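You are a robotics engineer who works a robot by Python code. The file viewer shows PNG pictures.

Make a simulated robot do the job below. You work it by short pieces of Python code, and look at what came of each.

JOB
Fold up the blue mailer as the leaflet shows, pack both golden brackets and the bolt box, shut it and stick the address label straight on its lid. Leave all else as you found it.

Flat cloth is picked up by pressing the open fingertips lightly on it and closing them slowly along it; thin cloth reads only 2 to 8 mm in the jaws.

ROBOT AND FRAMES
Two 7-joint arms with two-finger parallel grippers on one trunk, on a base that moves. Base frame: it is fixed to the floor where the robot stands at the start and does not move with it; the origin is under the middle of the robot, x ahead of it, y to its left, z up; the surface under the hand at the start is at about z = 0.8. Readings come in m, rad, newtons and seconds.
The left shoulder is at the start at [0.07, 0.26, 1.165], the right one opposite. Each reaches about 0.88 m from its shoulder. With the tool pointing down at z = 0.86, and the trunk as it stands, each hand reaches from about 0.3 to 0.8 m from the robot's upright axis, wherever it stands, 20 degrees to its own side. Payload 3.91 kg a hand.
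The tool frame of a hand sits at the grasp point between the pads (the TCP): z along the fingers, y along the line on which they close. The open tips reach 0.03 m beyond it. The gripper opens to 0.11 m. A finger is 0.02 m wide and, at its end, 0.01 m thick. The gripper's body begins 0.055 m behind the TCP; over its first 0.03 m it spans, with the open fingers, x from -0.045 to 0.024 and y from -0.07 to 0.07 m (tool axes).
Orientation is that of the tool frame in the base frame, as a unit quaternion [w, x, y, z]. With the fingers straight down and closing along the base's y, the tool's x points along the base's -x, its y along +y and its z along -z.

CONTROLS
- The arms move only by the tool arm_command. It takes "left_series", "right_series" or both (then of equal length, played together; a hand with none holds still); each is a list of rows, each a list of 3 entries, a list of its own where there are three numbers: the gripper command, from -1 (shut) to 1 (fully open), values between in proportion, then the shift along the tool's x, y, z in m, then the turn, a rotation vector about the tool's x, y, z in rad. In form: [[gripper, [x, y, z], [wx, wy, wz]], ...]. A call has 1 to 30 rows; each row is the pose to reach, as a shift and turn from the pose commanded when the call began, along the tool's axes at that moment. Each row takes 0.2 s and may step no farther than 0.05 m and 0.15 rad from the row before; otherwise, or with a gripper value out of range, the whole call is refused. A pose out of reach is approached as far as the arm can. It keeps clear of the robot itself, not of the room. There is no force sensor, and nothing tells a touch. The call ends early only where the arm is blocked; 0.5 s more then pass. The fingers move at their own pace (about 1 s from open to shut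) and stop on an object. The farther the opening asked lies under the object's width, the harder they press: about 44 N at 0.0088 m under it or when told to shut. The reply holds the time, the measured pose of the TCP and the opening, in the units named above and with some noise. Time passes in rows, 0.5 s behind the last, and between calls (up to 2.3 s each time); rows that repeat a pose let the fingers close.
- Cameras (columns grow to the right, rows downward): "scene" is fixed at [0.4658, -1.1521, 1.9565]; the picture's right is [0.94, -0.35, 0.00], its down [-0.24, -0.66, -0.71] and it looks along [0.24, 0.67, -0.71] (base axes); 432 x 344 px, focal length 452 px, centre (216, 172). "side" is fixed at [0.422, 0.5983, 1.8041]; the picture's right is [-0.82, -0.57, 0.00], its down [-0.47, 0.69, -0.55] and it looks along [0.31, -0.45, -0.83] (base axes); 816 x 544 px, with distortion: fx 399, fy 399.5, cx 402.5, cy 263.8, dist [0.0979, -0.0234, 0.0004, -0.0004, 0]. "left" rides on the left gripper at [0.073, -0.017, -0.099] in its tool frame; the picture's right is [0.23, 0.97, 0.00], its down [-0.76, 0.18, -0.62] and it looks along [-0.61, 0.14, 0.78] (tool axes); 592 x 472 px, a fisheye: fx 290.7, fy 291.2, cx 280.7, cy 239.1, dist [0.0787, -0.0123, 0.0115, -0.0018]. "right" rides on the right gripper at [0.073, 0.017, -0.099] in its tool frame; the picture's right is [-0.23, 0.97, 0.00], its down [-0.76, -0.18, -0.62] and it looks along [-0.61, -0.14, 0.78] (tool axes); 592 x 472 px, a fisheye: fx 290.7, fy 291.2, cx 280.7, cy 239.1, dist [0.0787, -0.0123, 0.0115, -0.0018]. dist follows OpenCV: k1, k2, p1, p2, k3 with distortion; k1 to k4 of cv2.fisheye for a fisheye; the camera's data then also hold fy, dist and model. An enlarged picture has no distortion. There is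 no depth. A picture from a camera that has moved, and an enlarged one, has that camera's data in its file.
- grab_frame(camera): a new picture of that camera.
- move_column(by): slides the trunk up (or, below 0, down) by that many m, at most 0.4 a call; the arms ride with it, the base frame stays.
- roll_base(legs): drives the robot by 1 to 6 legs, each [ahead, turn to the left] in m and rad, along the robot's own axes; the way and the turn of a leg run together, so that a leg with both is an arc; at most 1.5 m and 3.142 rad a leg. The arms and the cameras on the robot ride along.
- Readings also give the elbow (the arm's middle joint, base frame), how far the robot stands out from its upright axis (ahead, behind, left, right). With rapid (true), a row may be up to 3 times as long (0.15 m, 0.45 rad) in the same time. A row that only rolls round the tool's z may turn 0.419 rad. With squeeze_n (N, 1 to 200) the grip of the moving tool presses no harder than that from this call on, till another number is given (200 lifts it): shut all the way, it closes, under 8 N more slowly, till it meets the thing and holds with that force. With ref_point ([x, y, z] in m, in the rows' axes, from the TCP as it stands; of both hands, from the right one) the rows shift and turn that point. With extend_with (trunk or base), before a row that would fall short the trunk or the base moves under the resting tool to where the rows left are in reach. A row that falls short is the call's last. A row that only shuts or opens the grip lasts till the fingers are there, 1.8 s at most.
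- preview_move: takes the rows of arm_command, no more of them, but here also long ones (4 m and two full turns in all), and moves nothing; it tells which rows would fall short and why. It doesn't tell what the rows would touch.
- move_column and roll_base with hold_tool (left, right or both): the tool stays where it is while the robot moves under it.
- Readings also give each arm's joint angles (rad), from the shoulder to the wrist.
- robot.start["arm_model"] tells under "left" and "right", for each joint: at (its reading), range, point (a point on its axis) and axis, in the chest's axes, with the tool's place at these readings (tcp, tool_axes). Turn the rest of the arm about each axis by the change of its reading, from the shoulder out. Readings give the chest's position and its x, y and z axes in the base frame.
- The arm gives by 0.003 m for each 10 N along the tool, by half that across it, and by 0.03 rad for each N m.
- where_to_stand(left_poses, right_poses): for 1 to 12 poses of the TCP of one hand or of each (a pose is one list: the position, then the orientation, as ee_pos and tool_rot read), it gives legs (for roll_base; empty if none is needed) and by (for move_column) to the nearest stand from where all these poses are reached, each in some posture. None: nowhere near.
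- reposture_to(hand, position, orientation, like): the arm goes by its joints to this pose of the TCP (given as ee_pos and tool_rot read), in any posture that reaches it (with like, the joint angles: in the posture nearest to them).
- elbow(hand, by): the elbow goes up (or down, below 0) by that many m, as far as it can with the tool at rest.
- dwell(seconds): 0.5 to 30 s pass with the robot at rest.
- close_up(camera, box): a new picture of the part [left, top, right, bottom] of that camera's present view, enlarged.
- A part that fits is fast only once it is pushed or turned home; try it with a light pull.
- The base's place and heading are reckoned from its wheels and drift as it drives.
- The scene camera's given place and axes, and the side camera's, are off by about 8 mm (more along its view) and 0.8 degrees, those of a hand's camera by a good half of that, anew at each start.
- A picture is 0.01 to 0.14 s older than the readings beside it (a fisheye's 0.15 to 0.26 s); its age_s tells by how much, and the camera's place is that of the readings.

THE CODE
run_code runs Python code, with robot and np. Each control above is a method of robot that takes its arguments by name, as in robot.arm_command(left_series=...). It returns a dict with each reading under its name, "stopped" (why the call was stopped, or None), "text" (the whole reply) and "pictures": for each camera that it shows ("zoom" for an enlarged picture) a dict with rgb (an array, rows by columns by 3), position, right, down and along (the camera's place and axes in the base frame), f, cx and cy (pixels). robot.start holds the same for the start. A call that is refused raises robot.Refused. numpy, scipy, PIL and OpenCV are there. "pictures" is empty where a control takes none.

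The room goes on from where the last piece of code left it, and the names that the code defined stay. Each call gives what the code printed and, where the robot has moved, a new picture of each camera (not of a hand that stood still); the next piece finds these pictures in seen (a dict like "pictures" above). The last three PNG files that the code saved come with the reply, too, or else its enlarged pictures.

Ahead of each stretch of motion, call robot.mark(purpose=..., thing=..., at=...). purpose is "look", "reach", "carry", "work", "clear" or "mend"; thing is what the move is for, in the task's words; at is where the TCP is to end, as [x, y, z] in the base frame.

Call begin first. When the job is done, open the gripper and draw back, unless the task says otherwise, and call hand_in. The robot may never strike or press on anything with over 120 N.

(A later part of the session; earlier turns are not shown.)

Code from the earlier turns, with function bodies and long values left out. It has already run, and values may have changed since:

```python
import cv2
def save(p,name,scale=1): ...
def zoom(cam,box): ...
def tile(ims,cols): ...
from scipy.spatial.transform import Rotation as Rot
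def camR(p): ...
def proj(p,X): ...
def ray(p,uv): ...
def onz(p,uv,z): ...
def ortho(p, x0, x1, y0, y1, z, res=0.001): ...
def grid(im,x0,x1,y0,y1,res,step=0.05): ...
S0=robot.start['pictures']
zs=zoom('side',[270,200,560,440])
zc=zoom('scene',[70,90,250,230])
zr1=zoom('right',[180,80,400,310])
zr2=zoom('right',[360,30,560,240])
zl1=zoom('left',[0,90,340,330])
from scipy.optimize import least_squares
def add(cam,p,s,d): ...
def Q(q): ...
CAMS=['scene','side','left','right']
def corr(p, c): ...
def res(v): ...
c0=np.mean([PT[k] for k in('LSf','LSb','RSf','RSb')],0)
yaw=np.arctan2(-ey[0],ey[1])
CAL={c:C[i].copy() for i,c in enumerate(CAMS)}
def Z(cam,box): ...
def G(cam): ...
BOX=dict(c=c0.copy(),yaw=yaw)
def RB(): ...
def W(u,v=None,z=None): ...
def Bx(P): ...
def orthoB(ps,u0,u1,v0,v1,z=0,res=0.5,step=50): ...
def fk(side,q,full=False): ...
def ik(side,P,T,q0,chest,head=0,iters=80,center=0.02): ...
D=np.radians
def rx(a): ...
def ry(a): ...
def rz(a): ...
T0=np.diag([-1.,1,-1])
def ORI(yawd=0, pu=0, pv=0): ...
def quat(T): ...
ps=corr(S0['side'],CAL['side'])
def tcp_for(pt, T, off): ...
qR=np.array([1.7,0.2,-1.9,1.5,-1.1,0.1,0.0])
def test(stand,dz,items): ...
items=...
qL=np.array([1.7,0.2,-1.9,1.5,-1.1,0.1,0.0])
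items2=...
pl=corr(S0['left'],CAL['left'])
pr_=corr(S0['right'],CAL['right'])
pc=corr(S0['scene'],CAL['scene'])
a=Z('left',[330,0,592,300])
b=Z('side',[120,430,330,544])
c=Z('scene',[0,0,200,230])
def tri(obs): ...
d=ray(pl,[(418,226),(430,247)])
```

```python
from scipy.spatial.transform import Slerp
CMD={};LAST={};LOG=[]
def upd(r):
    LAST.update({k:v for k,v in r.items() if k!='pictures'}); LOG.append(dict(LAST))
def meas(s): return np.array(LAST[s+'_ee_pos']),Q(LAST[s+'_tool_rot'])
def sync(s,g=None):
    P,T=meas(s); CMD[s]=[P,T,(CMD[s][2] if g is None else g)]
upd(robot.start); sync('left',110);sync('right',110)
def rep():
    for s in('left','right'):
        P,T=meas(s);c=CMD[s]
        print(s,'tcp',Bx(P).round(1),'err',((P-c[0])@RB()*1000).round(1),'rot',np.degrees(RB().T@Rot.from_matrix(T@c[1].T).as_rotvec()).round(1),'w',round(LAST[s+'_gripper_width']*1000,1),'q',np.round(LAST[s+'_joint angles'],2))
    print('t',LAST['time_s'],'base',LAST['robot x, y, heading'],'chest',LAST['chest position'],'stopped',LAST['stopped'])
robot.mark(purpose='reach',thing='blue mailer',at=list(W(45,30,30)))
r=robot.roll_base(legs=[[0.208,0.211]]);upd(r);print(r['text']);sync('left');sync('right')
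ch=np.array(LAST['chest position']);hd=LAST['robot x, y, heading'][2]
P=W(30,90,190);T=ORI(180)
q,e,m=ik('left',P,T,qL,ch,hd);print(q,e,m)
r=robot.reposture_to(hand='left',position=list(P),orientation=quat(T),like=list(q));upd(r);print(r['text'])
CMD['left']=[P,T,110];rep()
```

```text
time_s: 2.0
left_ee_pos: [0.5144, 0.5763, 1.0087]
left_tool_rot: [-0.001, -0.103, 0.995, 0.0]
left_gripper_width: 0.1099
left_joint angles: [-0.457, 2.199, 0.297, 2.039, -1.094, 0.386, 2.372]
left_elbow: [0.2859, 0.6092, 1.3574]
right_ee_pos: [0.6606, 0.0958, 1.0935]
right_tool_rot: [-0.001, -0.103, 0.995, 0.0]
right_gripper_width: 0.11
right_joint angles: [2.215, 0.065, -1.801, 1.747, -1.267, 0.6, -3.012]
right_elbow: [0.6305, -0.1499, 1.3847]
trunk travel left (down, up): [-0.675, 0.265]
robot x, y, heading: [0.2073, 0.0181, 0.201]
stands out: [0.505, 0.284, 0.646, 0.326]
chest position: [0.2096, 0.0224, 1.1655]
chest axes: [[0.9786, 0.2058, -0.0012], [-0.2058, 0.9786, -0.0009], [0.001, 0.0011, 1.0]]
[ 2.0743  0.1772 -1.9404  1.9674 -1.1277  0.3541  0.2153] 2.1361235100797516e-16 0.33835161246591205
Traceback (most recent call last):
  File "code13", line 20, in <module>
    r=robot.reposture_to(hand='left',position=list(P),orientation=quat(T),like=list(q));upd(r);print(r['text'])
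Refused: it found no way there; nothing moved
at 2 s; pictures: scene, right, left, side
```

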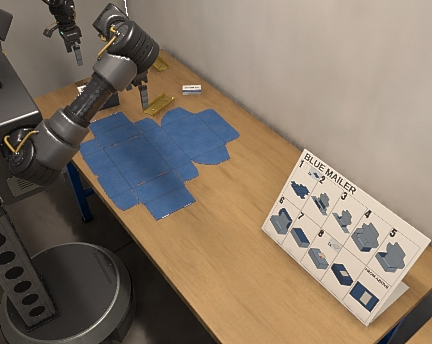

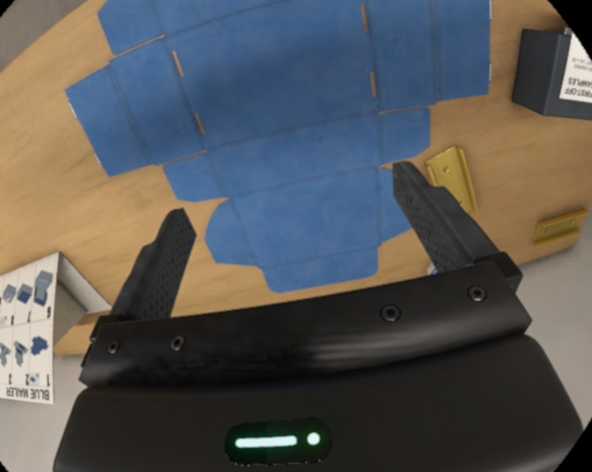

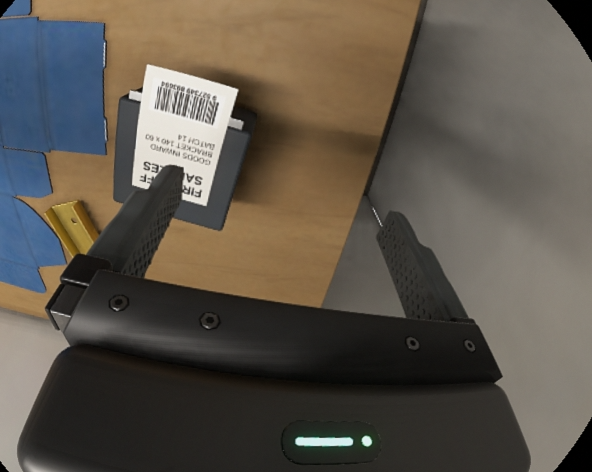

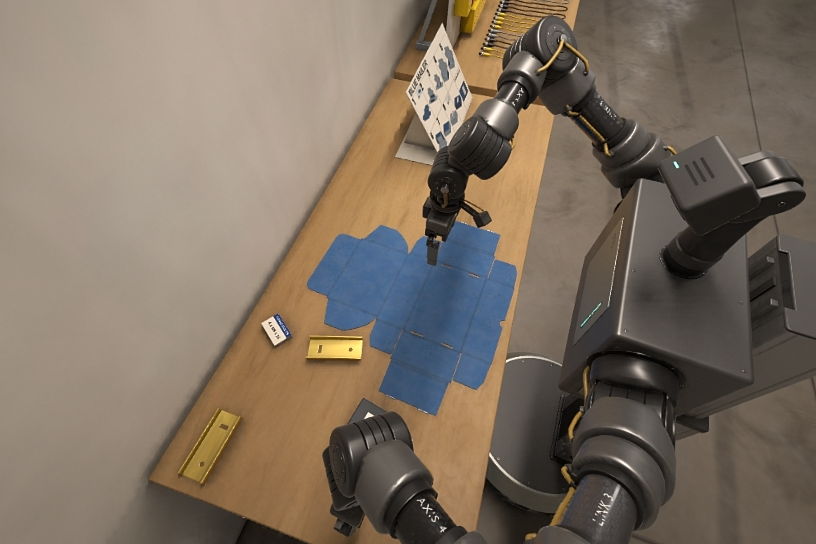

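```python
TH=2.2
PAN={}  # name: parent, hinge point(u,v), fold direction (unit u,v pointing outward), outline, free-edge flags
def pan(n,par,h,d,poly,crease): PAN[n]=dict(par=par,h=np.array(h,float),d=np.array(d,float),poly=np.array(poly,float),crease=crease)
pan('base',None,(0,0),(1,0),[(-82,-126),(-82,126),(82,126),(82,-126)],[0,1,2,3])
pan('F','base',(-82,0),(-1,0),[(-82,-123.5),(-164.5,-123.5),(-164.5,-10.5),(-157,-7.5),(-154,0),(-157,7.5),(-164.5,10.5),(-164.5,123.5),(-82,123.5)],[0,7,8])
pan('B','base',(82,0),(1,0),[(82,-123.5),(165.5,-123.5),(165.5,123.5),(82,123.5)],[0,1,2,3])
pan('lid','B',(165.5,0),(1,0),[(165.5,-115),(325.5,-115),(325.5,115),(165.5,115)],[0,1,2,3])
pan('T','lid',(325.5,0),(1,0),[(325.5,-110.5),(382,-110.5),(392,-107.5),(399.5,-100.5),(402.5,-90),(402.5,90),(399.5,100.5),(392,107.5),(382,110.5),(325.5,110.5)],[9])
for S,s in(('L',1),('R',-1)):
    m=lambda L:[(a,b*s) for a,b in L]
    pan('EF'+S,'F',(0,123*s),(0,s),m([(-85,123.5),(-85,196.5),(-89,200.5),(-147,200.5),(-159,176),(-162.5,123.5)]),[5])
    pan('EB'+S,'B',(0,123*s),(0,s),m([(85,123.5),(85,196.5),(89,200.5),(147,200.5),(159.3,176),(163,123.5)]),[5])
    pan('LF'+S,'lid',(0,115*s),(0,s),m([(168,115),(170,128),(175,140),(186,154),(200,166),(218,178.5),(235.5,189),(292,189),(318,115)]),[8])
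    pan('O'+S,'base',(0,126*s),(0,s),m([(-83,126),(-83,209.7),(83,209.7),(83,126)]),[1,3])
    pan('M'+S,'O'+S,(0,209.7*s),(0,s),m([(-79.3,209.7),(-79.3,215.7),(79.3,215.7),(79.3,209.7)]),[1,3])
    pan('I'+S,'M'+S,(0,215.7*s),(0,s),m([(-79.3,215.7),(-75.8,297.3),(-59,297.3),(-57,301),(-29,301),(-27,297.3),(27,297.3),(29,301),(57,301),(59,297.3),(75.8,297.3),(79.3,215.7)]),[11])
ANG={k:0.0 for k in PAN}
def pose_of(n,A):
    p=PAN[n]
    if p['par'] is None: return np.eye(3),np.zeros(3)
    R,t=pose_of(p['par'],A);d=np.r_[p['d'],0];ax=np.cross(d,[0,0,1]);h=np.r_[p['h'],-TH/2]
    Ri=Rot.from_rotvec(ax*D(A[n])).as_matrix()
    return R@Ri,R@(h-Ri@h)+t
def PP(n,pts,A=None,z=0):
    R,t=pose_of(n,A or ANG);pts=np.atleast_2d(np.array(pts,float))
    if pts.shape[1]==2: pts=np.c_[pts,np.full(len(pts),z)]
    return (pts@R.T+t).squeeze()
def overlay(p,A=None,scale=1.5,names=None,extra=None):
    im=cv2.resize(p['rgb'],None,fx=scale,fy=scale,interpolation=cv2.INTER_CUBIC).copy()
    for n in names or PAN:
        poly=PAN[n]['poly']
        for i in range(len(poly)):
            s=np.linspace(0,1,8)[:,None];X=W(PP(n,poly[i]*(1-s)+poly[(i+1)%len(poly)]*s,A,-TH/2))
            if ((X-p['position'])@p['along']).min()<0.02: continue
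            uv=proj(p,X)*scale-0.5
            if np.abs(uv).max()<1e4: cv2.polylines(im,[(uv*16).astype(np.int32)],False,(255,255,0) if i in PAN[n]['crease'] else (255,60,60),1,cv2.LINE_AA,4)
    for X in (extra if extra is not None else []):
        uv=proj(p,X)*scale;cv2.drawMarker(im,tuple(int(a) for a in uv),(0,255,0),cv2.MARKER_CROSS,9,1)
    return im
def blueness(rgb):
    f=rgb.astype(np.float32);return (f[...,2]-f[...,0])/(f.sum(-1)+30)
def edge_samples(names,step=6):
    out=[]
    for n in names:
        poly=PAN[n]['poly'];area=np.sum(poly[:,0]*np.roll(poly[:,1],-1)-poly[:,1]*np.roll(poly[:,0],-1))
        for i in range(len(poly)):
            if i in PAN[n]['crease']: continue
            a,b=poly[i],poly[(i+1)%len(poly)];L=np.linalg.norm(b-a)
            if L<14: continue
            t=(b-a)/L;nr=np.array([t[1],-t[0]])*np.sign(area)
            for s in np.arange(4,L-3,step): out.append((n,a+t*s,t,nr))
    return out
from scipy.ndimage import map_coordinates
def match(p,A,names,rng=8):
    bl=cv2.GaussianBlur(blueness(p['rgb']),(0,0),0.7);h,w=bl.shape;M=[]
    ps_={n:pose_of(n,A) for n in names}
    for n,x,t,nr in edge_samples(names):
        R,tt=ps_[n];X=W(np.array([np.r_[x,-TH/2],np.r_[x+t,-TH/2],np.r_[x+nr,-TH/2]])@R.T+tt)
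        if (X[0]-p['position'])@p['along']<0.02: continue
        uv=proj(p,X);tg=uv[1]-uv[0];tg/=np.linalg.norm(tg);nn=np.array([tg[1],-tg[0]])
        if nn@(uv[2]-uv[0])<0: nn=-nn
        s=np.arange(-rng-4,rng+4.01,0.25);q=uv[0]+s[:,None]*nn-0.5
        if q.min()<1 or q[:,0].max()>w-2 or q[:,1].max()>h-2: continue
        pr=map_coordinates(bl,[q[:,1],q[:,0]],order=1)
        g=pr[:-32]-pr[32:];k=np.argmax(g-0.0003*np.abs(s[16:-16]))
        if pr[k]<0.1 or pr[k+32]>-0.06: continue
        seg=pr[k:k+33];cross=np.where((seg[:-1]>0)&(seg[1:]<=0))[0]
        if len(cross)!=1: continue
        sc=s[k+cross[0]]+0.25*seg[cross[0]]/(seg[cross[0]]-seg[cross[0]+1])
        M.append((n,np.r_[x,-TH/2],uv[0]+sc*nn,nn))
    return M
RAW=lambda cam,box=None:(zoom(cam,box) if box else robot.grab_frame(camera=cam)['pictures'][cam])
V0=[('right',S0['right']),('right',zr1),('right',zr2),('left',S0['left']),('left',zl1),('side',zs),('scene',zc)]
V1=[('right',RAW('right')),('right',RAW('right',[60,0,300,240])),('right',RAW('right',[270,0,510,240])),('right',RAW('right',[190,130,420,310])),('left',RAW('left')),('left',RAW('left',[0,10,200,300]))]
for cam,p in V0+V1:
    M=match(corr(p,CAL[cam]),ANG,list(PAN));pc_=corr(p,CAL[cam])
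    rr=[(proj(pc_,W(x))-uv)@nn for n,x,uv,nn in M];print(cam,len(M),np.round(np.mean(rr),2),np.round(np.std(rr),2))
save(overlay(corr(V1[0][1],CAL['right']),scale=2),'a.png');save(overlay(corr(V1[5][1],CAL['left'])),'b.png')
```

```text
right 209 -0.24 0.71
right 116 -0.88 0.89
right 99 -0.3 0.7
left 101 -0.19 0.43
left 121 -0.65 0.87
side 327 -0.06 0.4
scene 322 -0.06 0.67
right 219 -0.03 0.76
right 102 -2.04 1.98
right 83 0.42 1.5
right 108 -0.42 1.11
left 125 0.02 0.51
left 187 -0.3 0.79
at 2 s; pictures: a.png, b.png
```

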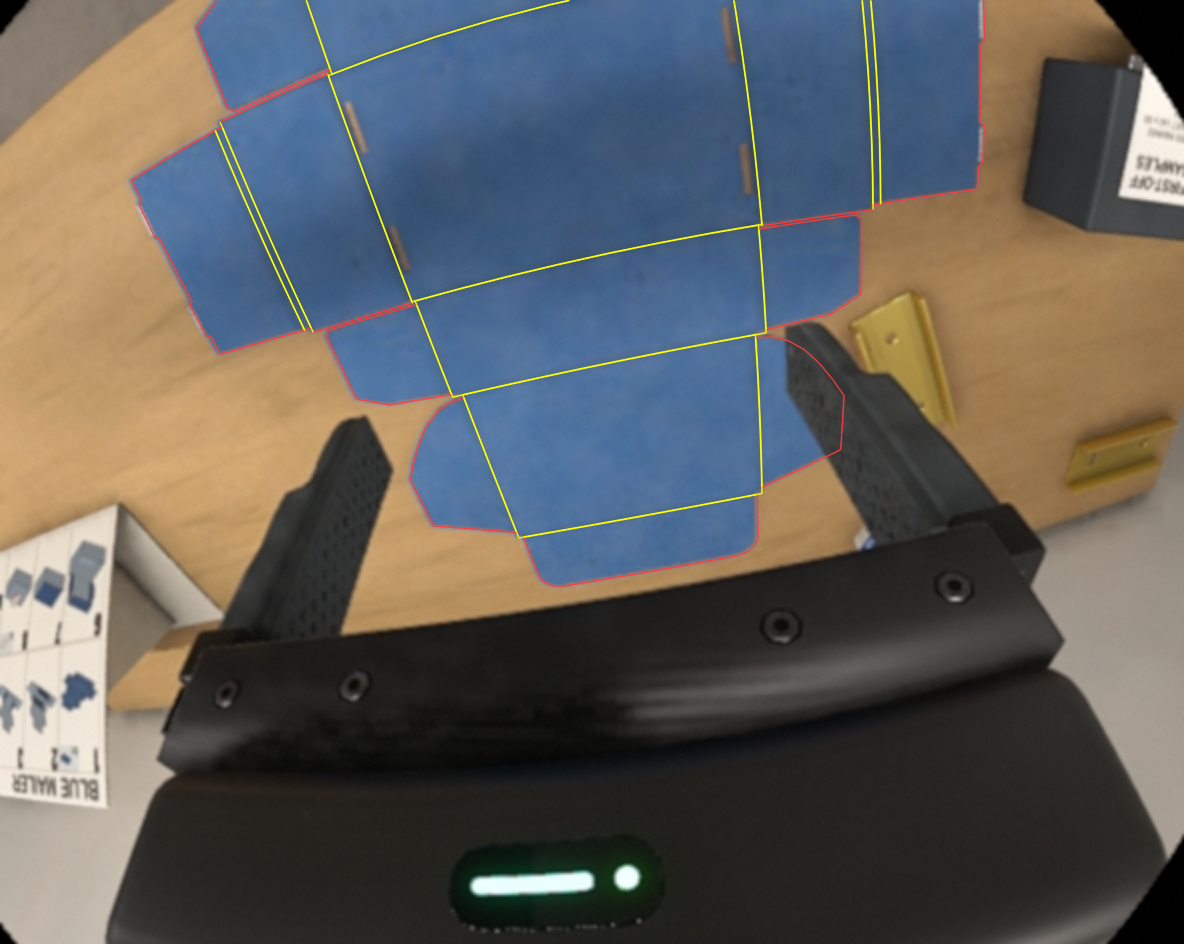

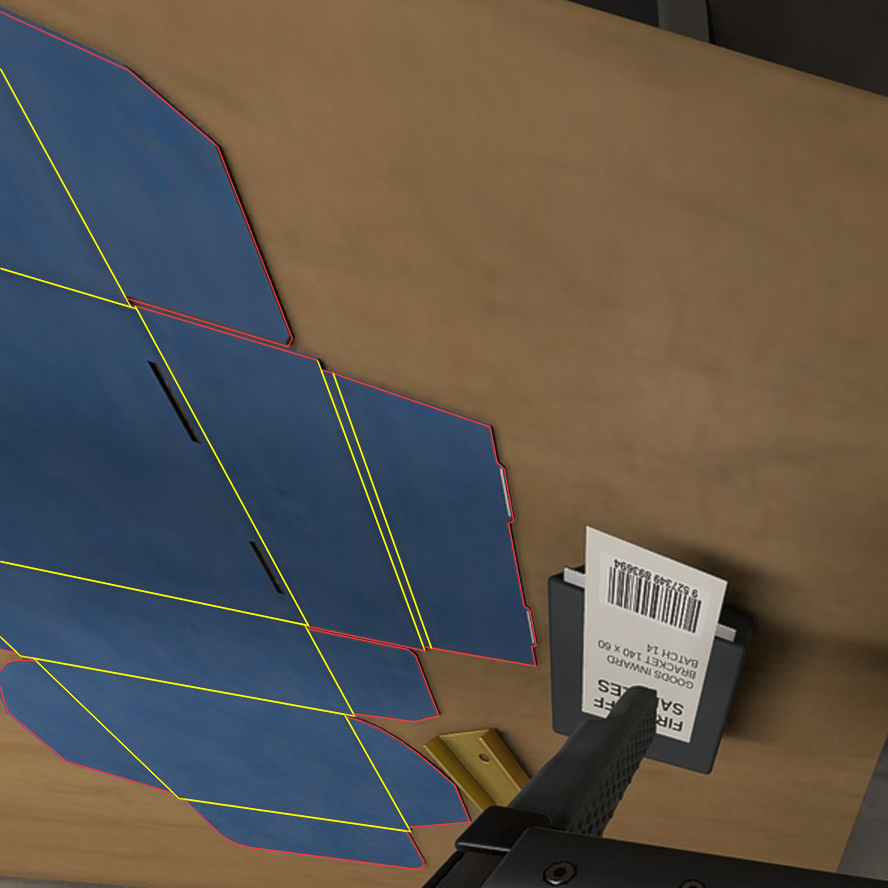

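```python
def interp(wps,start,vmax,wmax):
    # wps: list of (P,T,g[,n]); returns dense list
    out=[];cur=start
    for w in wps:
        P,T,g=w[0],w[1],(cur[2] if w[2] is None else w[2])
        rv=Rot.from_matrix(cur[1].T@T).as_rotvec()
        n=w[3] if len(w)>3 else max(1,int(np.ceil(max(np.linalg.norm(P-cur[0])/vmax,np.linalg.norm(rv)/wmax)-1e-9)))
        for k in range(1,n+1):
            s=k/n;out.append([cur[0]+(P-cur[0])*s,cur[1]@Rot.from_rotvec(rv*s).as_matrix(),cur[2]+(g-cur[2])*s])
        cur=[P,T,g]
    return out
def rows(seq,c): return [[float(np.clip(g/55-1,-1,1)),[float(a) for a in c[1].T@(P-c[0])],[float(a) for a in Rot.from_matrix(c[1].T@T).as_rotvec()]] for P,T,g in seq]
def go(left=None,right=None,v=0.04,w=0.14,preview=False,quiet=False,**kw):
    S={}
    for s,wps in(('left',left),('right',right)):
        if wps: S[s]=interp(wps,CMD[s],v,w)
    n=max(len(x) for x in S.values())
    for s in S: S[s]+= [S[s][-1]]*(n-len(S[s]))
    if preview:
        st_=max(1,int(np.ceil(n/30)));idx=list(range(n-1,-1,-st_))[::-1]
        r=robot.preview_move(**{s+'_series':rows([S[s][i] for i in idx],CMD[s]) for s in S});print(n,'rows:',r['text']);return 'every row' in r['text']
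    k=0;nc=int(np.ceil(n/30));per=int(np.ceil(n/nc))
    while k<n:
        r=robot.arm_command(**{s+'_series':rows(S[s][k:k+per],CMD[s]) for s in S},**kw);upd(r)
        for s in S: CMD[s]=list(S[s][k:k+per][-1])
        k+=per
        if r['stopped'] or 'short' in r['text']:
            print('!!',r['text']);rep();raise RuntimeError('stopped')
    if not quiet: rep()
    return r
def TP(pt,T,off=(0,0,30),g=None,n=None):
    w=(tcp_for(pt,T,off),T,g);return w if n is None else w+(n,)
robot.mark(purpose='reach',thing='front wall of the mailer',at=list(W(-120,30,70)))
Tf=ORI(-90,3,0)
wp=[TP((-171,30,45),Tf,(0,-50,30),100)]
if go(right=wp,preview=True):
    go(right=wp)
    ch=np.array(LAST['chest position']);hd=0.2075
    P=W(70,90,200);T=ORI(180)
    q,e,m=ik('left',P,T,qL,ch,hd);print(q,e,m)
    robot.mark(purpose='reach',thing='floor of the mailer, to hold it down',at=list(W(55,30,30)))
    r=robot.reposture_to(hand='left',position=list(P),orientation=quat(T),like=list(q));upd(r);print(r['text'])
    CMD['left']=[P,T,110];rep()
```

```text
12 rows: every row is in reach
left tcp [-10.1 498.6 206.6] err [-1.5  0.7  0.7] rot [-0.  -0.1 -0. ] w 109.9 q [-0.46  2.2   0.3   2.04 -1.1   0.39  2.37]
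right tcp [-122.8   29.1   77.2] err [-0.1 -0.9 -0.4] rot [-0.2  0.2 -0. ] w 100.1 q [ 1.81 -0.21 -1.86  2.22 -1.2  -0.05 -0.74]
t 5.0 base [0.2071, 0.0181, 0.201] chest [0.2088, 0.0212, 1.164] stopped None
[ 2.0814  0.1524 -1.9784  1.7933 -1.1441  0.4225  0.0601] 4.608806669288635e-16 0.3219703962532796
time_s: 10.3
left_ee_pos: [0.6767, 0.1937, 1.0024]
left_tool_rot: [0.0, 0.994, 0.105, 0.0]
left_gripper_width: 0.1099
left_joint angles: [2.058, 0.161, -1.944, 1.791, -1.182, 0.405, 0.052]
left_elbow: [0.5495, 0.3903, 1.3325]
right_ee_pos: [0.5007, 0.0936, 0.8798]
right_tool_rot: [0.017, 0.629, 0.777, 0.018]
right_gripper_width: 0.1001
right_joint angles: [1.808, -0.211, -1.869, 2.224, -1.194, -0.052, -0.747]
right_elbow: [0.6575, -0.0397, 1.242]
trunk travel left (down, up): [-0.675, 0.265]
robot x, y, heading: [0.2071, 0.0181, 0.201]
stands out: [0.594, 0.284, 0.358, 0.328]
chest position: [0.2104, 0.0201, 1.165]
chest axes: [[0.9785, 0.2062, -0.0004], [-0.2062, 0.9785, 0.0], [0.0004, 0.0, 1.0]]
left tcp [ 70.3  89.8 199.6] err [ 0.3 -0.2 -0.4] rot [0. 0. 0.] w 109.9 q [ 2.06  0.16 -1.94  1.79 -1.18  0.4   0.05]
right tcp [-122.8   28.6   77. ] err [-0.1 -1.4 -0.6] rot [-0.2  0.2 -0. ] w 100.1 q [ 1.81 -0.21 -1.87  2.22 -1.19 -0.05 -0.75]
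t 10.3 base [0.2071, 0.0181, 0.201] chest [0.2104, 0.0201, 1.165] stopped None
at 10 s; pictures: scene, right, left, side
```

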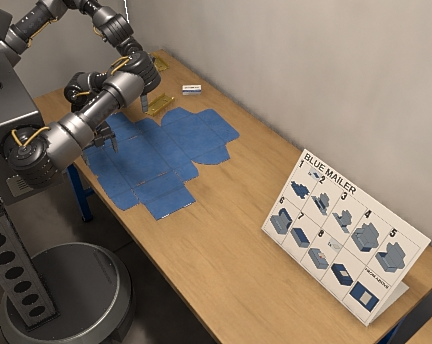

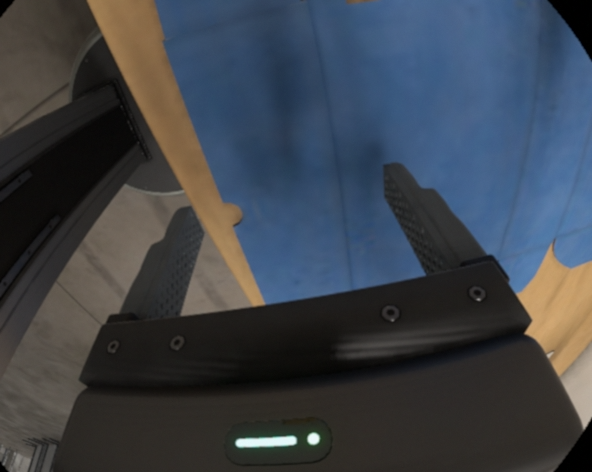

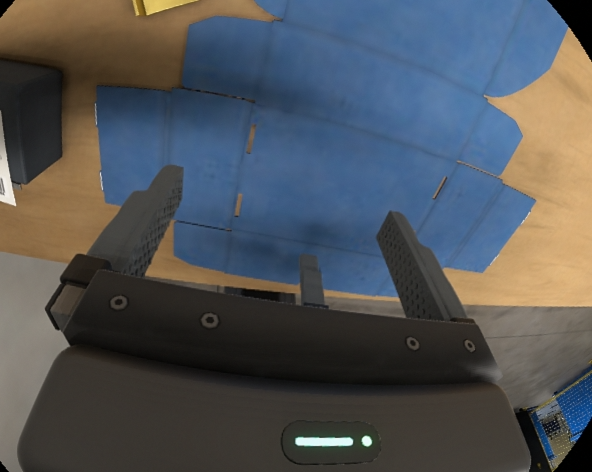

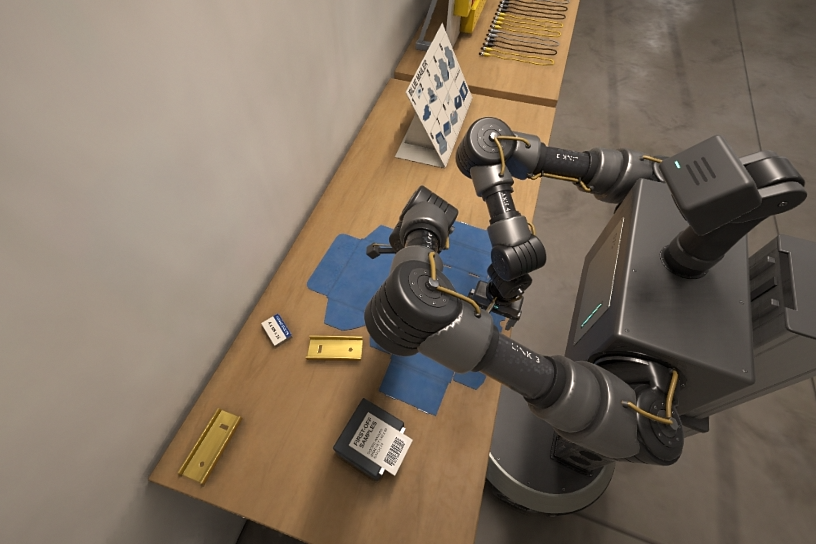

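```python
V2=[('right',RAW('right')),('right',RAW('right',[140,20,340,300]))]
V3=[('left',RAW('left')),('left',RAW('left',[80,0,300,240])),('left',RAW('left',[360,40,570,290]))]
GROUPS=[(0,V0[:3]),(0,V0[3:5]),(0,V0[5:]),(1,V1[:4]),(1,V1[4:]),(1,V2),(1,V3)]
BOX0=dict(BOX)
def Wb(b,x): return b[:3]+(x/1000)@Rot.from_euler('z',b[3]).as_matrix().T
v=np.r_[np.concatenate([CAL[c] for c in CAMS]),c0,yaw,0,0,0,np.zeros(6*len(GROUPS)),0]
def unpack(v):
    b0=v[24:28].copy();b1=b0+np.r_[v[28:30],0,v[30]];return v[:24].reshape(4,6),(b0,b1),v[31:-1].reshape(-1,6)
for it in range(2):
    Cc,bs,N=unpack(v);MM=[]
    for gi,(fr,Vs) in enumerate(GROUPS):
        BOX['c']=bs[fr][:3];BOX['yaw']=bs[fr][3]
        for cam,p in Vs:
            M=match(corr(p,Cc[CAMS.index(cam)]+N[gi]),ANG,list(PAN),rng=14 if it==0 else 5)
            if M: MM.append((gi,fr,cam,p,np.array([m[1] for m in M]),np.array([m[2] for m in M]),np.array([m[3] for m in M])))
    def res2(v):
        Cc,bs,N=unpack(v);r=[]
        for gi,fr,cam,p,x,uv,nn in MM:
            r.append((np.sum((proj(corr(p,Cc[CAMS.index(cam)]+N[gi]),Wb(bs[fr],x))-uv)*nn,1)-v[-1])/2.0)
        for i in range(4):
            s=1 if i<2 else 0.55
            r.append(np.r_[Cc[i,:3]/(np.array([0.005,0.005,0.01])*s),Cc[i,3:]/(0.008*s)])
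        r.append((N/np.array([5e-4]*3+[1e-3]*3)).ravel());r.append(v[28:31]/np.array([0.003,0.003,0.005]))
        return np.concatenate(r)
    sol=least_squares(res2,v,loss='soft_l1');v=sol.x
Cc,bs,N=unpack(v);print(Cc,bs,N,v[-1],np.std(sol.fun),sep='\n')
print(np.sqrt(np.diag(np.linalg.inv(sol.jac.T@sol.jac)))[12:31])
for i,c in enumerate(CAMS): CAL[c]=Cc[i].copy()
BOX['c']=bs[1][:3].copy();BOX['yaw']=bs[1][3]
# fingertip check
P,T=meas('right');pz=corr(V2[0][1],CAL['right'])
a=Z('right',[150,190,230,270]);b=Z('right',[360,145,440,225])
ex=[P+T@np.array([x,y,30])/1000 for x in(-10,10) for y in(-50,50)]
P,T=meas('left');c=Z('left',[130,150,210,230]);d=Z('left',[350,195,430,275]);ex2=[P+T@np.array([x,y,30])/1000 for x in(-10,10) for y in(-55,55)]
save(tile([overlay(a,scale=1,extra=ex),overlay(b,scale=1,extra=ex),overlay(c,scale=1,extra=ex2),overlay(d,scale=1,extra=ex2)],2),'a.png')
```

```text
[[-0.0034  0.0018 -0.0062 -0.0064  0.0105  0.0241]
 [-0.0011  0.0018 -0.0091  0.006  -0.0019  0.004 ]
 [-0.0042 -0.0023 -0.0053  0.001   0.0009  0.003 ]
 [-0.0035 -0.0018 -0.0031  0.0027  0.0003  0.0118]]
(array([0.6251, 0.0904, 0.8022, 0.2045]), array([0.6244, 0.0904, 0.8022, 0.2036]))
[[-0.0002  0.0002  0.0001  0.0003 -0.0003 -0.    ]
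 [ 0.0003 -0.0004  0.0003  0.0019  0.001   0.0003]
 [-0.      0.     -0.     -0.      0.0001  0.0002]
 [-0.0005  0.0002 -0.0006 -0.0007  0.0002  0.0004]
 [-0.     -0.0001 -0.0002 -0.     -0.0005  0.0001]
 [ 0.0011 -0.001   0.0003  0.0005  0.0001 -0.0001]
 [-0.0004  0.0004 -0.0002 -0.0015 -0.0002 -0.0003]]
0.0016179266484660573
0.2602095921560384
[0.0006 0.0021 0.0026 0.0015 0.0019 0.0023 0.0009 0.0021 0.0027 0.0013 0.002  0.0024 0.0009 0.0009 0.0033 0.0028 0.0008 0.0009 0.0012]
at 10 s; pictures: a.png
```

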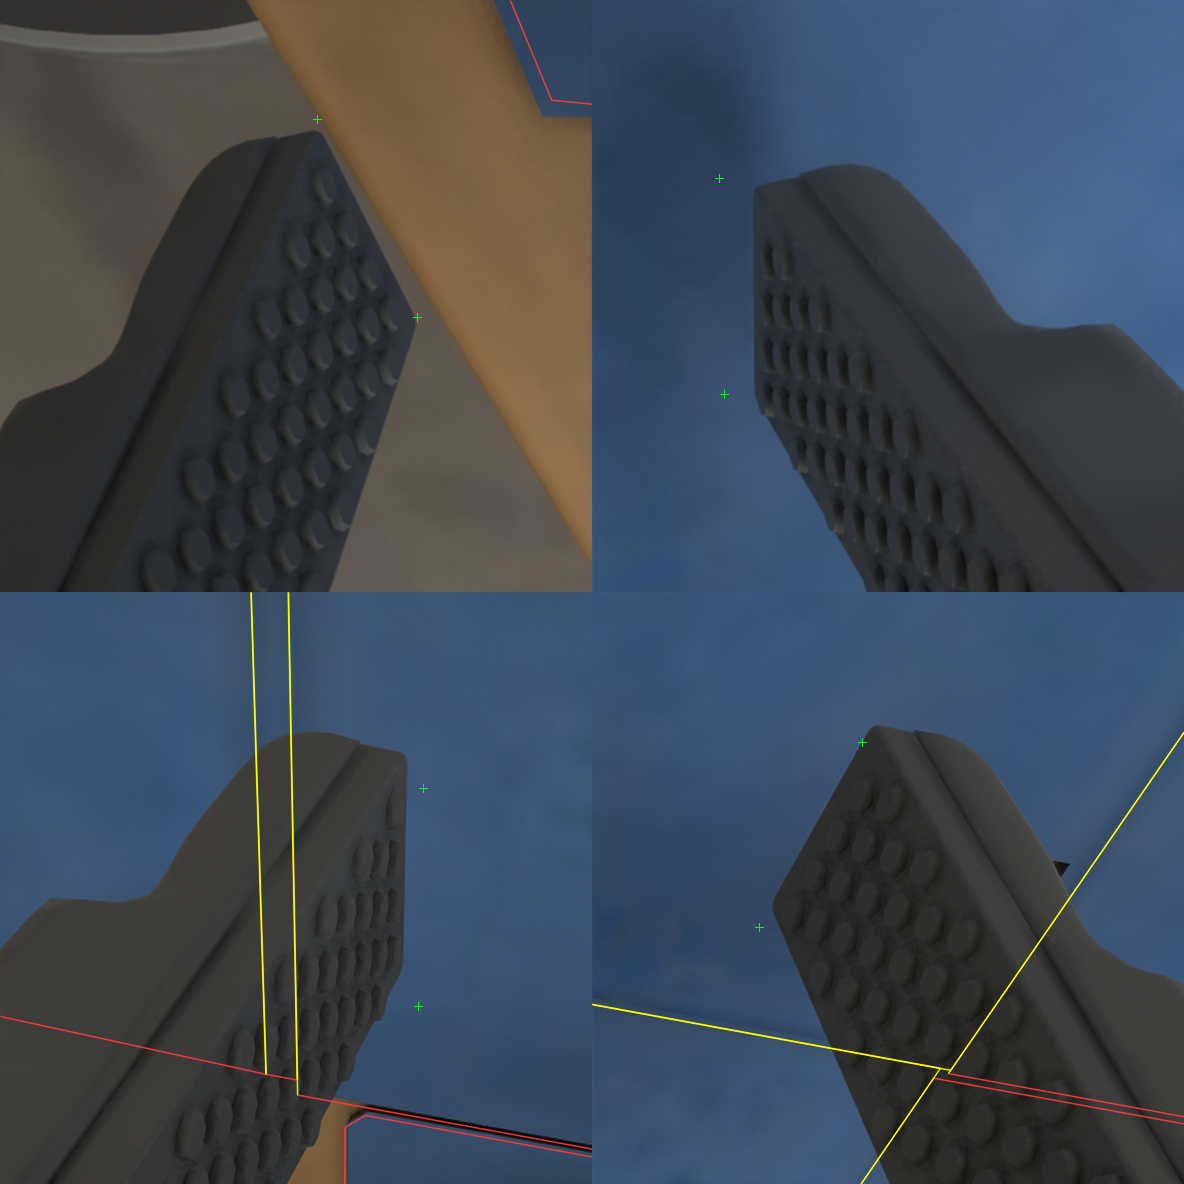

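```python
TIPS=[]
for s,pp,sy,hw,uvs in[('right',a,-1,50,[(316,129),(416,315)]),('right',b,1,50,[(162,186),(163,405)]),('left',c,-1,55,[(407,160),(402,380)]),('left',d,1,55,[(284,132),(180,315)])]:
    raw=dict(pp);base_=(V2 if s=='right' else V3)[0][1]
    for k in('position','right','down','along'):raw[k]=base_[k]
    P,T=meas(s)
    for sx,uv in zip((1,-1),uvs): TIPS.append((s,raw,P,T,sx,sy,hw,np.array(uv)))
def res3(x):
    v=x[:-3];Cc,bs,N=unpack(v);r=[res2(v)]
    for s,p,P,T,sx,sy,hw,uv in TIPS:
        X=P+T@np.array([sx*(10+x[-3]),sy*(hw+x[-2]),30+x[-1]])/1000
        r.append((proj(corr(p,Cc[CAMS.index(s)]),X)-uv)/3)
    r.append(x[-3:]/np.array([0.5,1,0.5]))
    return np.concatenate(r)
sol=least_squares(res3,np.r_[v,0,0,0],loss='soft_l1');v=sol.x[:-3]
Cc,bs,N=unpack(v);print(Cc,bs,N,sol.x[-3:],sol.fun[-19:],sep='\n')
print(np.sqrt(np.diag(np.linalg.inv(sol.jac.T@sol.jac)))[12:31])
for i,c_ in enumerate(CAMS): CAL[c_]=Cc[i].copy()
BOX['c']=bs[1][:3].copy();BOX['yaw']=bs[1][3]
```

```text
[[-0.0039  0.0013 -0.0079 -0.0062  0.0106  0.0243]
 [-0.0005  0.0009 -0.0106  0.0063 -0.0017  0.0042]
 [-0.0041 -0.     -0.0068  0.0015  0.0004  0.0029]
 [-0.0048 -0.0021 -0.0046  0.0022  0.001   0.0121]]
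(array([0.6245, 0.0898, 0.8041, 0.2043]), array([0.624 , 0.0901, 0.8041, 0.2034]))
[[-0.      0.0009  0.      0.     -0.0001  0.0002]
 [ 0.0002 -0.0015  0.0001  0.0028  0.0005  0.0004]
 [-0.      0.     -0.      0.      0.0001  0.0002]
 [ 0.      0.0012 -0.0008 -0.0006  0.0003  0.0006]
 [ 0.     -0.0009 -0.0003  0.0005 -0.0004  0.0007]
 [ 0.0017 -0.0003  0.0003  0.0002  0.0001  0.0002]
 [-0.0002 -0.      0.0001 -0.0013 -0.0001 -0.0002]]
[-0.0858  1.8849  0.0513]
[ 0.3415  0.2065 -0.0089  2.6962 -0.8341 -1.7783 -0.1984 -3.8324 -0.5556  2.5685  0.0301  1.5043 -0.0235 -0.5491  0.5145 -0.5159 -0.1716  1.8849  0.1025]
[0.0003 0.0005 0.0011 0.0015 0.0012 0.0015 0.0003 0.0005 0.0012 0.0012 0.0015 0.0015 0.0009 0.0006 0.0012 0.0018 0.0011 0.0007 0.0013]
at 10 s; pictures: none, as the robot has not moved
```

```python
robot.mark(purpose='reach',thing='floor and front wall of the mailer',at=list(W(52,30,26)))
Th=ORI(180);Tf=ORI(-90,3,0)
wl=[TP((54,30,40),Th,g=80),TP((54,30,8),Th,n=2),TP((54,30,-4),Th,n=3)]
wr=[TP((-171,30,5),Tf,(0,-50,30),100,8)]
if go(left=wl,right=wr,preview=True): go(left=wl,right=wr)
def tip(s,off=(0,0,30)):
    P,T=meas(s);return Bx(P+T@np.array(off)/1000)
print(tip('left'),tip('right',(0,-50,30)))
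```

```text
9 rows: every row is in reach
left tcp [53.  31.2 29.2] err [-1.   1.2  3.2] rot [0.  0.  0.1] w 79.9 q [ 1.73 -0.04 -2.06  1.66 -1.06  0.12  0.11]
right tcp [-123.1   28.7   37.6] err [-0.4 -1.3 -0. ] rot [-0.1 -0.   0.2] w 100.1 q [ 1.72 -0.24 -1.95  2.18 -1.19 -0.15 -0.77]
t 12.6 base [0.2071, 0.0181, 0.201] chest [0.2088, 0.0209, 1.1648] stopped None
[53.0444 31.1671 -0.8477] [-171.4424   28.4857    4.97  ]
at 13 s; pictures: scene, right, left, side
```

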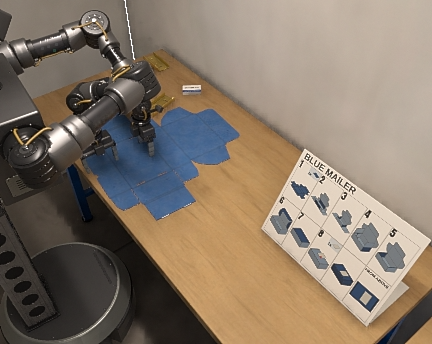

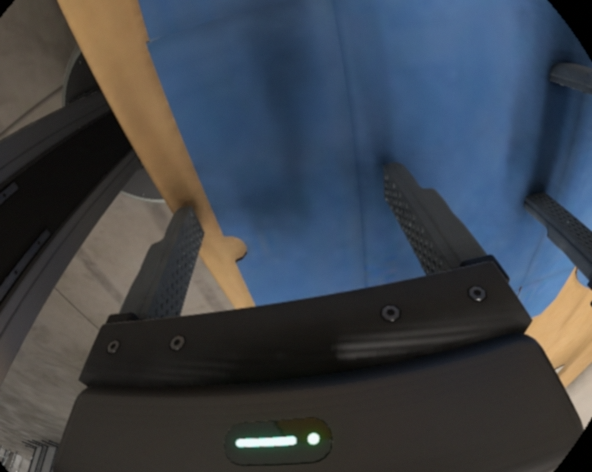

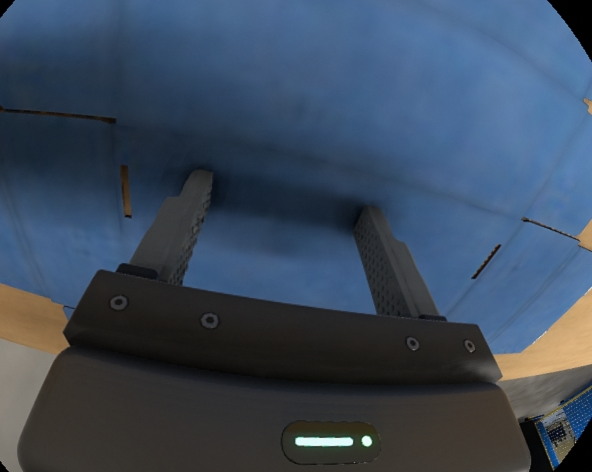

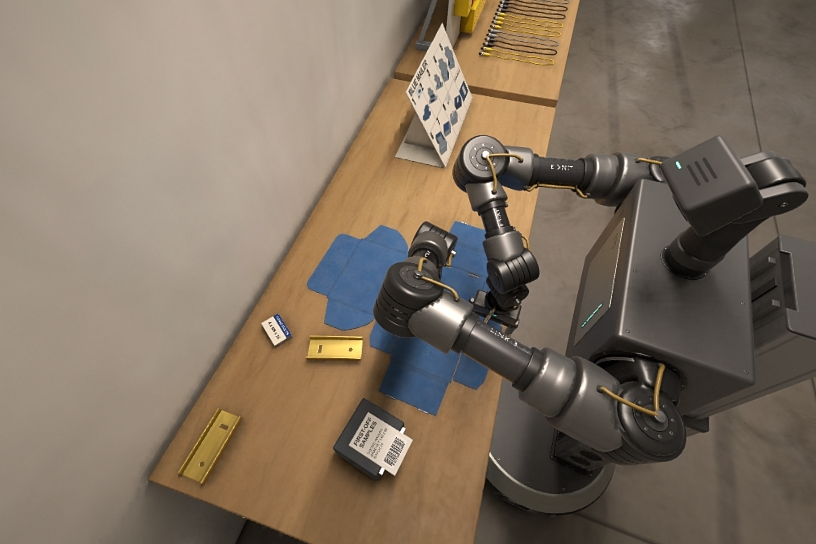

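```python
BOX['c'][2]=0.8032;TH=2.8
def arcF(th,r,off=0,v=30):
    a=D(th);return (-82-r*np.cos(a)+off*np.sin(a),v,-1.4+r*np.sin(a)+off*np.cos(a))
robot.mark(purpose='work',thing='front wall of the mailer',at=list(W(-90,30,80)))
o=(0,-50,30)
wr=[TP((-169,30,-3.6),Tf,o,100,2),TP((-161.5,30,-3.6),Tf,o,100,3)]+[TP(arcF(th,79.7,-1.5),Tf,o,100,1) for th in (2,6,11,17,23,29,35)]
go(right=wr);print(tip('left'),tip('right',o))
save(Z('right',[120,100,320,320]),'a.png')
```

```text
left tcp [54.9 29.3 29.4] err [ 0.9 -0.7  2.5] rot [-0.  -0.1  0.1] w 79.9 q [ 1.73 -0.04 -2.06  1.65 -1.06  0.11  0.11]
right tcp [-99.8  29.3  75.2] err [ 0.  -0.7 -0.5] rot [-0.1 -0.  -0. ] w 100.1 q [ 1.8  -0.18 -1.88  2.17 -1.2  -0.04 -0.83]
t 15.4 base [0.2071, 0.0181, 0.201] chest [0.2092, 0.0207, 1.1646] stopped None
[54.9557 29.2475 -0.5999] [-148.141    29.3058   42.6188]
at 15 s; pictures: scene, right, side, a.png
```

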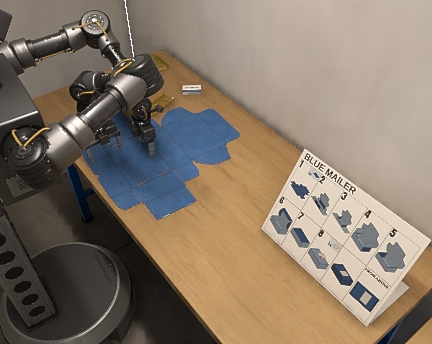

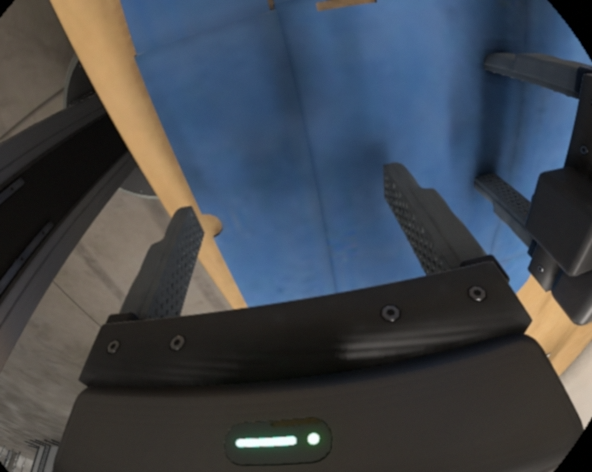

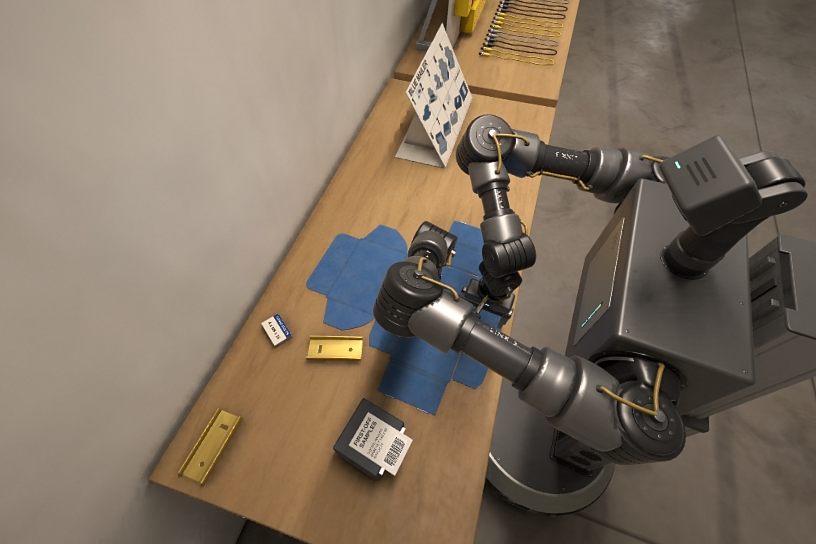

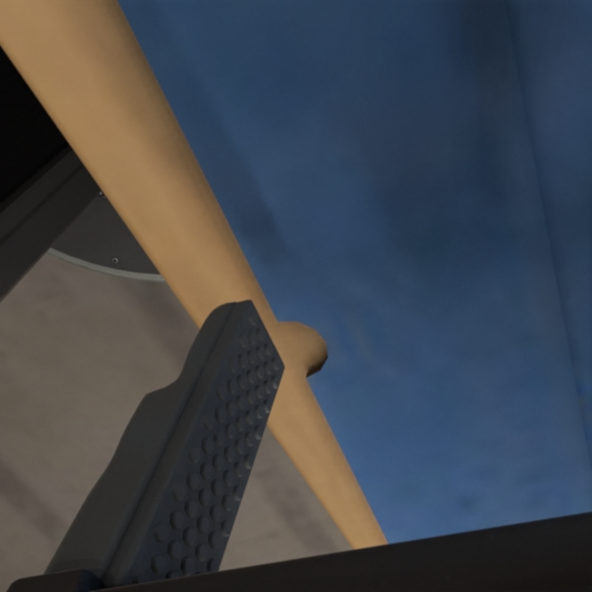

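```python
def fit(pics,free,names=None,pose=True,rngs=(12,6,4),apply=True,zfree=False):
    names=names or list(PAN);b0=np.r_[BOX['c'],BOX['yaw']];A=dict(ANG);x=np.r_[0,0,0,0,[A[k] for k in free],np.zeros(6*len(pics))].astype(float);nf=len(free);x0=x.copy()
    def un(x):
        A2=dict(A);A2.update(zip(free,x[4:4+nf]));return b0+np.r_[x[:3]/1000,D(x[3])],A2,x[4+nf:].reshape(-1,6)*1e-3
    for rng in rngs:
        b,A2,N=un(x);BOX['c']=b[:3];BOX['yaw']=b[3]
        MM=[(i,match(corr(p,N[i]),A2,names,rng)) for i,p in enumerate(pics)]
        MM=[(i,np.array([m[0] for m in M]),np.array([m[1] for m in M]),np.array([m[2] for m in M]),np.array([m[3] for m in M])) for i,M in MM if M]
        def f(x):
            b,A2,N=un(x);r=[];po={n:pose_of(n,A2) for n in names}
            for i,ns,X,uv,nn in MM:
                Y=X.copy()
                for n in set(ns): Y[ns==n]=X[ns==n]@po[n][0].T+po[n][1]
                r.append(np.sum((proj(corr(pics[i],N[i]),Wb(b,Y))-uv)*nn,1)/1.5)
            r.append(x[:4]/(np.array([20,20,10 if zfree else 0.01,5]) if pose else 1e-2));r.append((x[4:4+nf]-x0[4:4+nf])/20);r.append(x[4+nf:]/np.tile([.4,.4,.4,.7,.7,.7],len(pics)))
            return np.concatenate(r)
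        s=least_squares(f,x,loss='soft_l1');x=s.x
    b,A2,N=un(x);sd=np.sqrt(np.diag(np.linalg.inv(s.jac.T@s.jac)))
    print('shift uv',(Rot.from_euler('z',b0[3]).as_matrix().T@x[:3]).round(1),'yaw',x[3].round(2),{k:(round(A2[k],1),round(sd[4+i],1)) for i,k in enumerate(free)},'n',[len(m[1]) for m in MM],'rms',np.std(s.fun).round(2))
    if apply: BOX['c']=b[:3];BOX['yaw']=b[3];ANG.update(A2)
    else: BOX['c']=b0[:3];BOX['yaw']=b0[3]
pics=[G('right'),G('left'),Z('side',[270,200,560,440]),Z('scene',[70,90,250,230])]
fit(pics,['F'],apply=False)
fit(pics[:1],['F'],apply=False);fit(pics[1:2],[],apply=False);fit(pics[2:3],['F'],apply=False);fit(pics[3:],['F'],apply=False)
a=Z('scene',[95,165,165,222]);save(overlay(a,scale=2.5),'a.png');save(overlay(Z('right',[120,100,320,320])),'b.png')
```

```text
shift uv [ 1.9 -1.3  0. ] yaw 0.09 {'F': (np.float64(1.9), np.float64(0.7))} n [44, 51, 219, 264] rms 0.51
shift uv [ 4.9 -1.1  0. ] yaw 0.04 {'F': (np.float64(10.2), np.float64(8.5))} n [39] rms 0.12
shift uv [-0.9 -2.4  0. ] yaw 0.04 {} n [51] rms 1.62
shift uv [ 2.9 -1.   0. ] yaw 0.1 {'F': (np.float64(-0.3), np.float64(2.6))} n [219] rms 0.27
shift uv [3.  0.1 0. ] yaw 0.1 {'F': (np.float64(0.5), np.float64(1.1))} n [265] rms 0.24
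at 15 s; pictures: a.png, b.png
```

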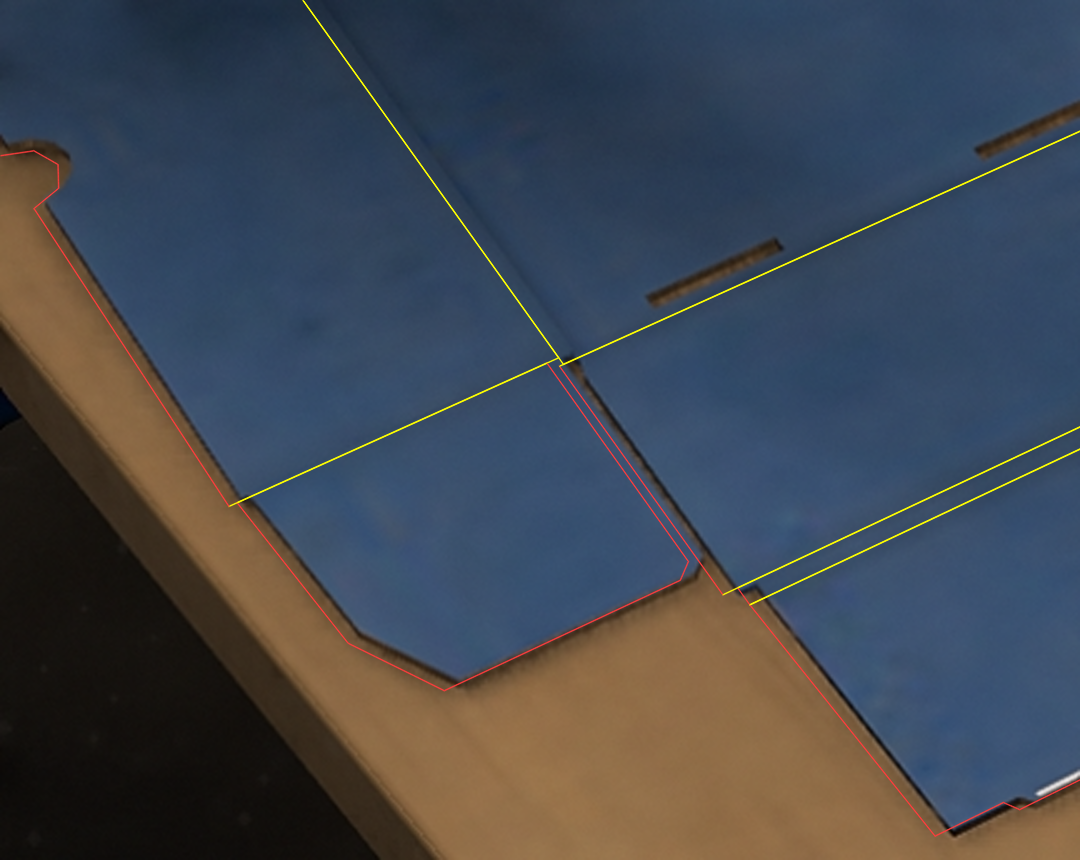

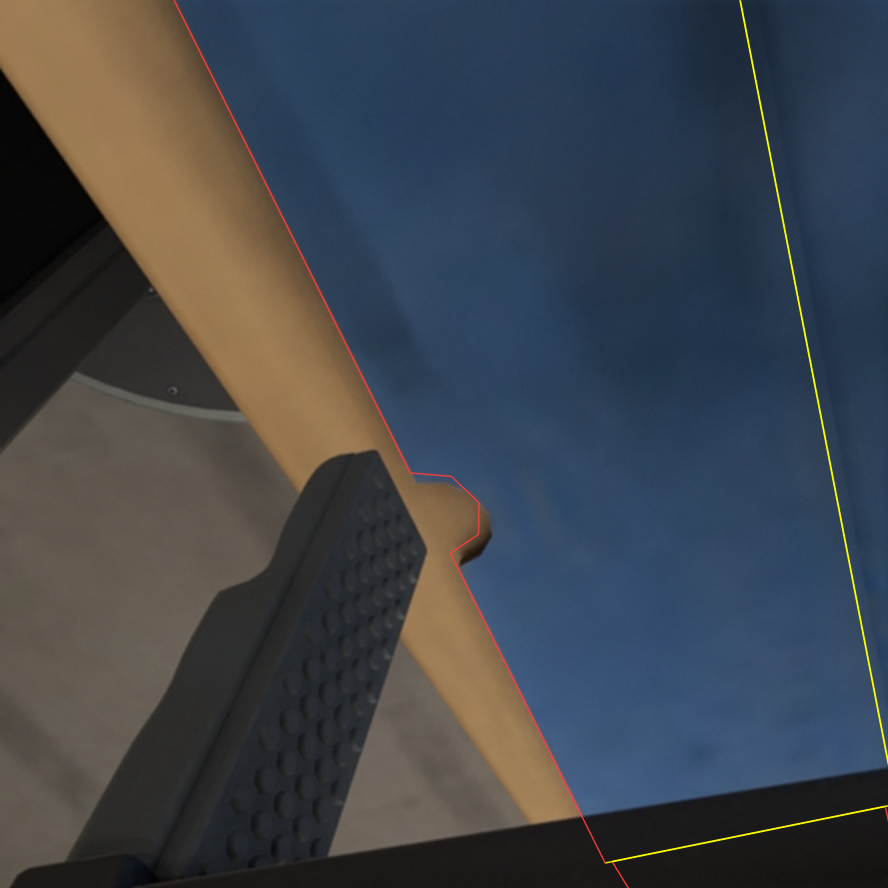

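```python
fit(pics[2:],[],apply=True)
robot.mark(purpose='mend',thing='front wall of the mailer',at=list(W(-115,30,29)))
Tf=ORI(-90,3,0)
wr=[TP((-170,30,8),Tf,o,100,3),TP((-168,30,-4),Tf,o,100,2),TP((-163.5,30,-4),Tf,o,100,2)]
wl=[(CMD['left'][0]-np.array([0,0,0.003]),CMD['left'][1],None,2)]
go(right=wr,left=wl);print(tip('left'),tip('right',o))
a=Z('right',[160,185,240,265]);save(overlay(a),'a.png')
save(Z('scene',[78,135,122,170]),'b.png',2)
```

```text
shift uv [ 3.1 -0.5  0. ] yaw 0.1 {} n [219, 265] rms 0.26
left tcp [51.8 29.7 29.4] err [ 0.8 -0.7  5.5] rot [-0.  -0.2  0.1] w 79.9 q [ 1.73 -0.04 -2.06  1.65 -1.06  0.11  0.11]
right tcp [-117.5   28.8   29.1] err [-2.4 -1.2  0.5] rot [-0.1  0.6  0.2] w 100.6 q [ 1.69 -0.22 -1.96  2.14 -1.18 -0.15 -0.83]
t 17.1 base [0.2071, 0.0181, 0.201] chest [0.2073, 0.0204, 1.1644] stopped None
[51.9124 29.6756 -0.5998] [-166.2266   28.5751   -2.9959]
at 17 s; pictures: scene, right, side, a.png, b.png
```

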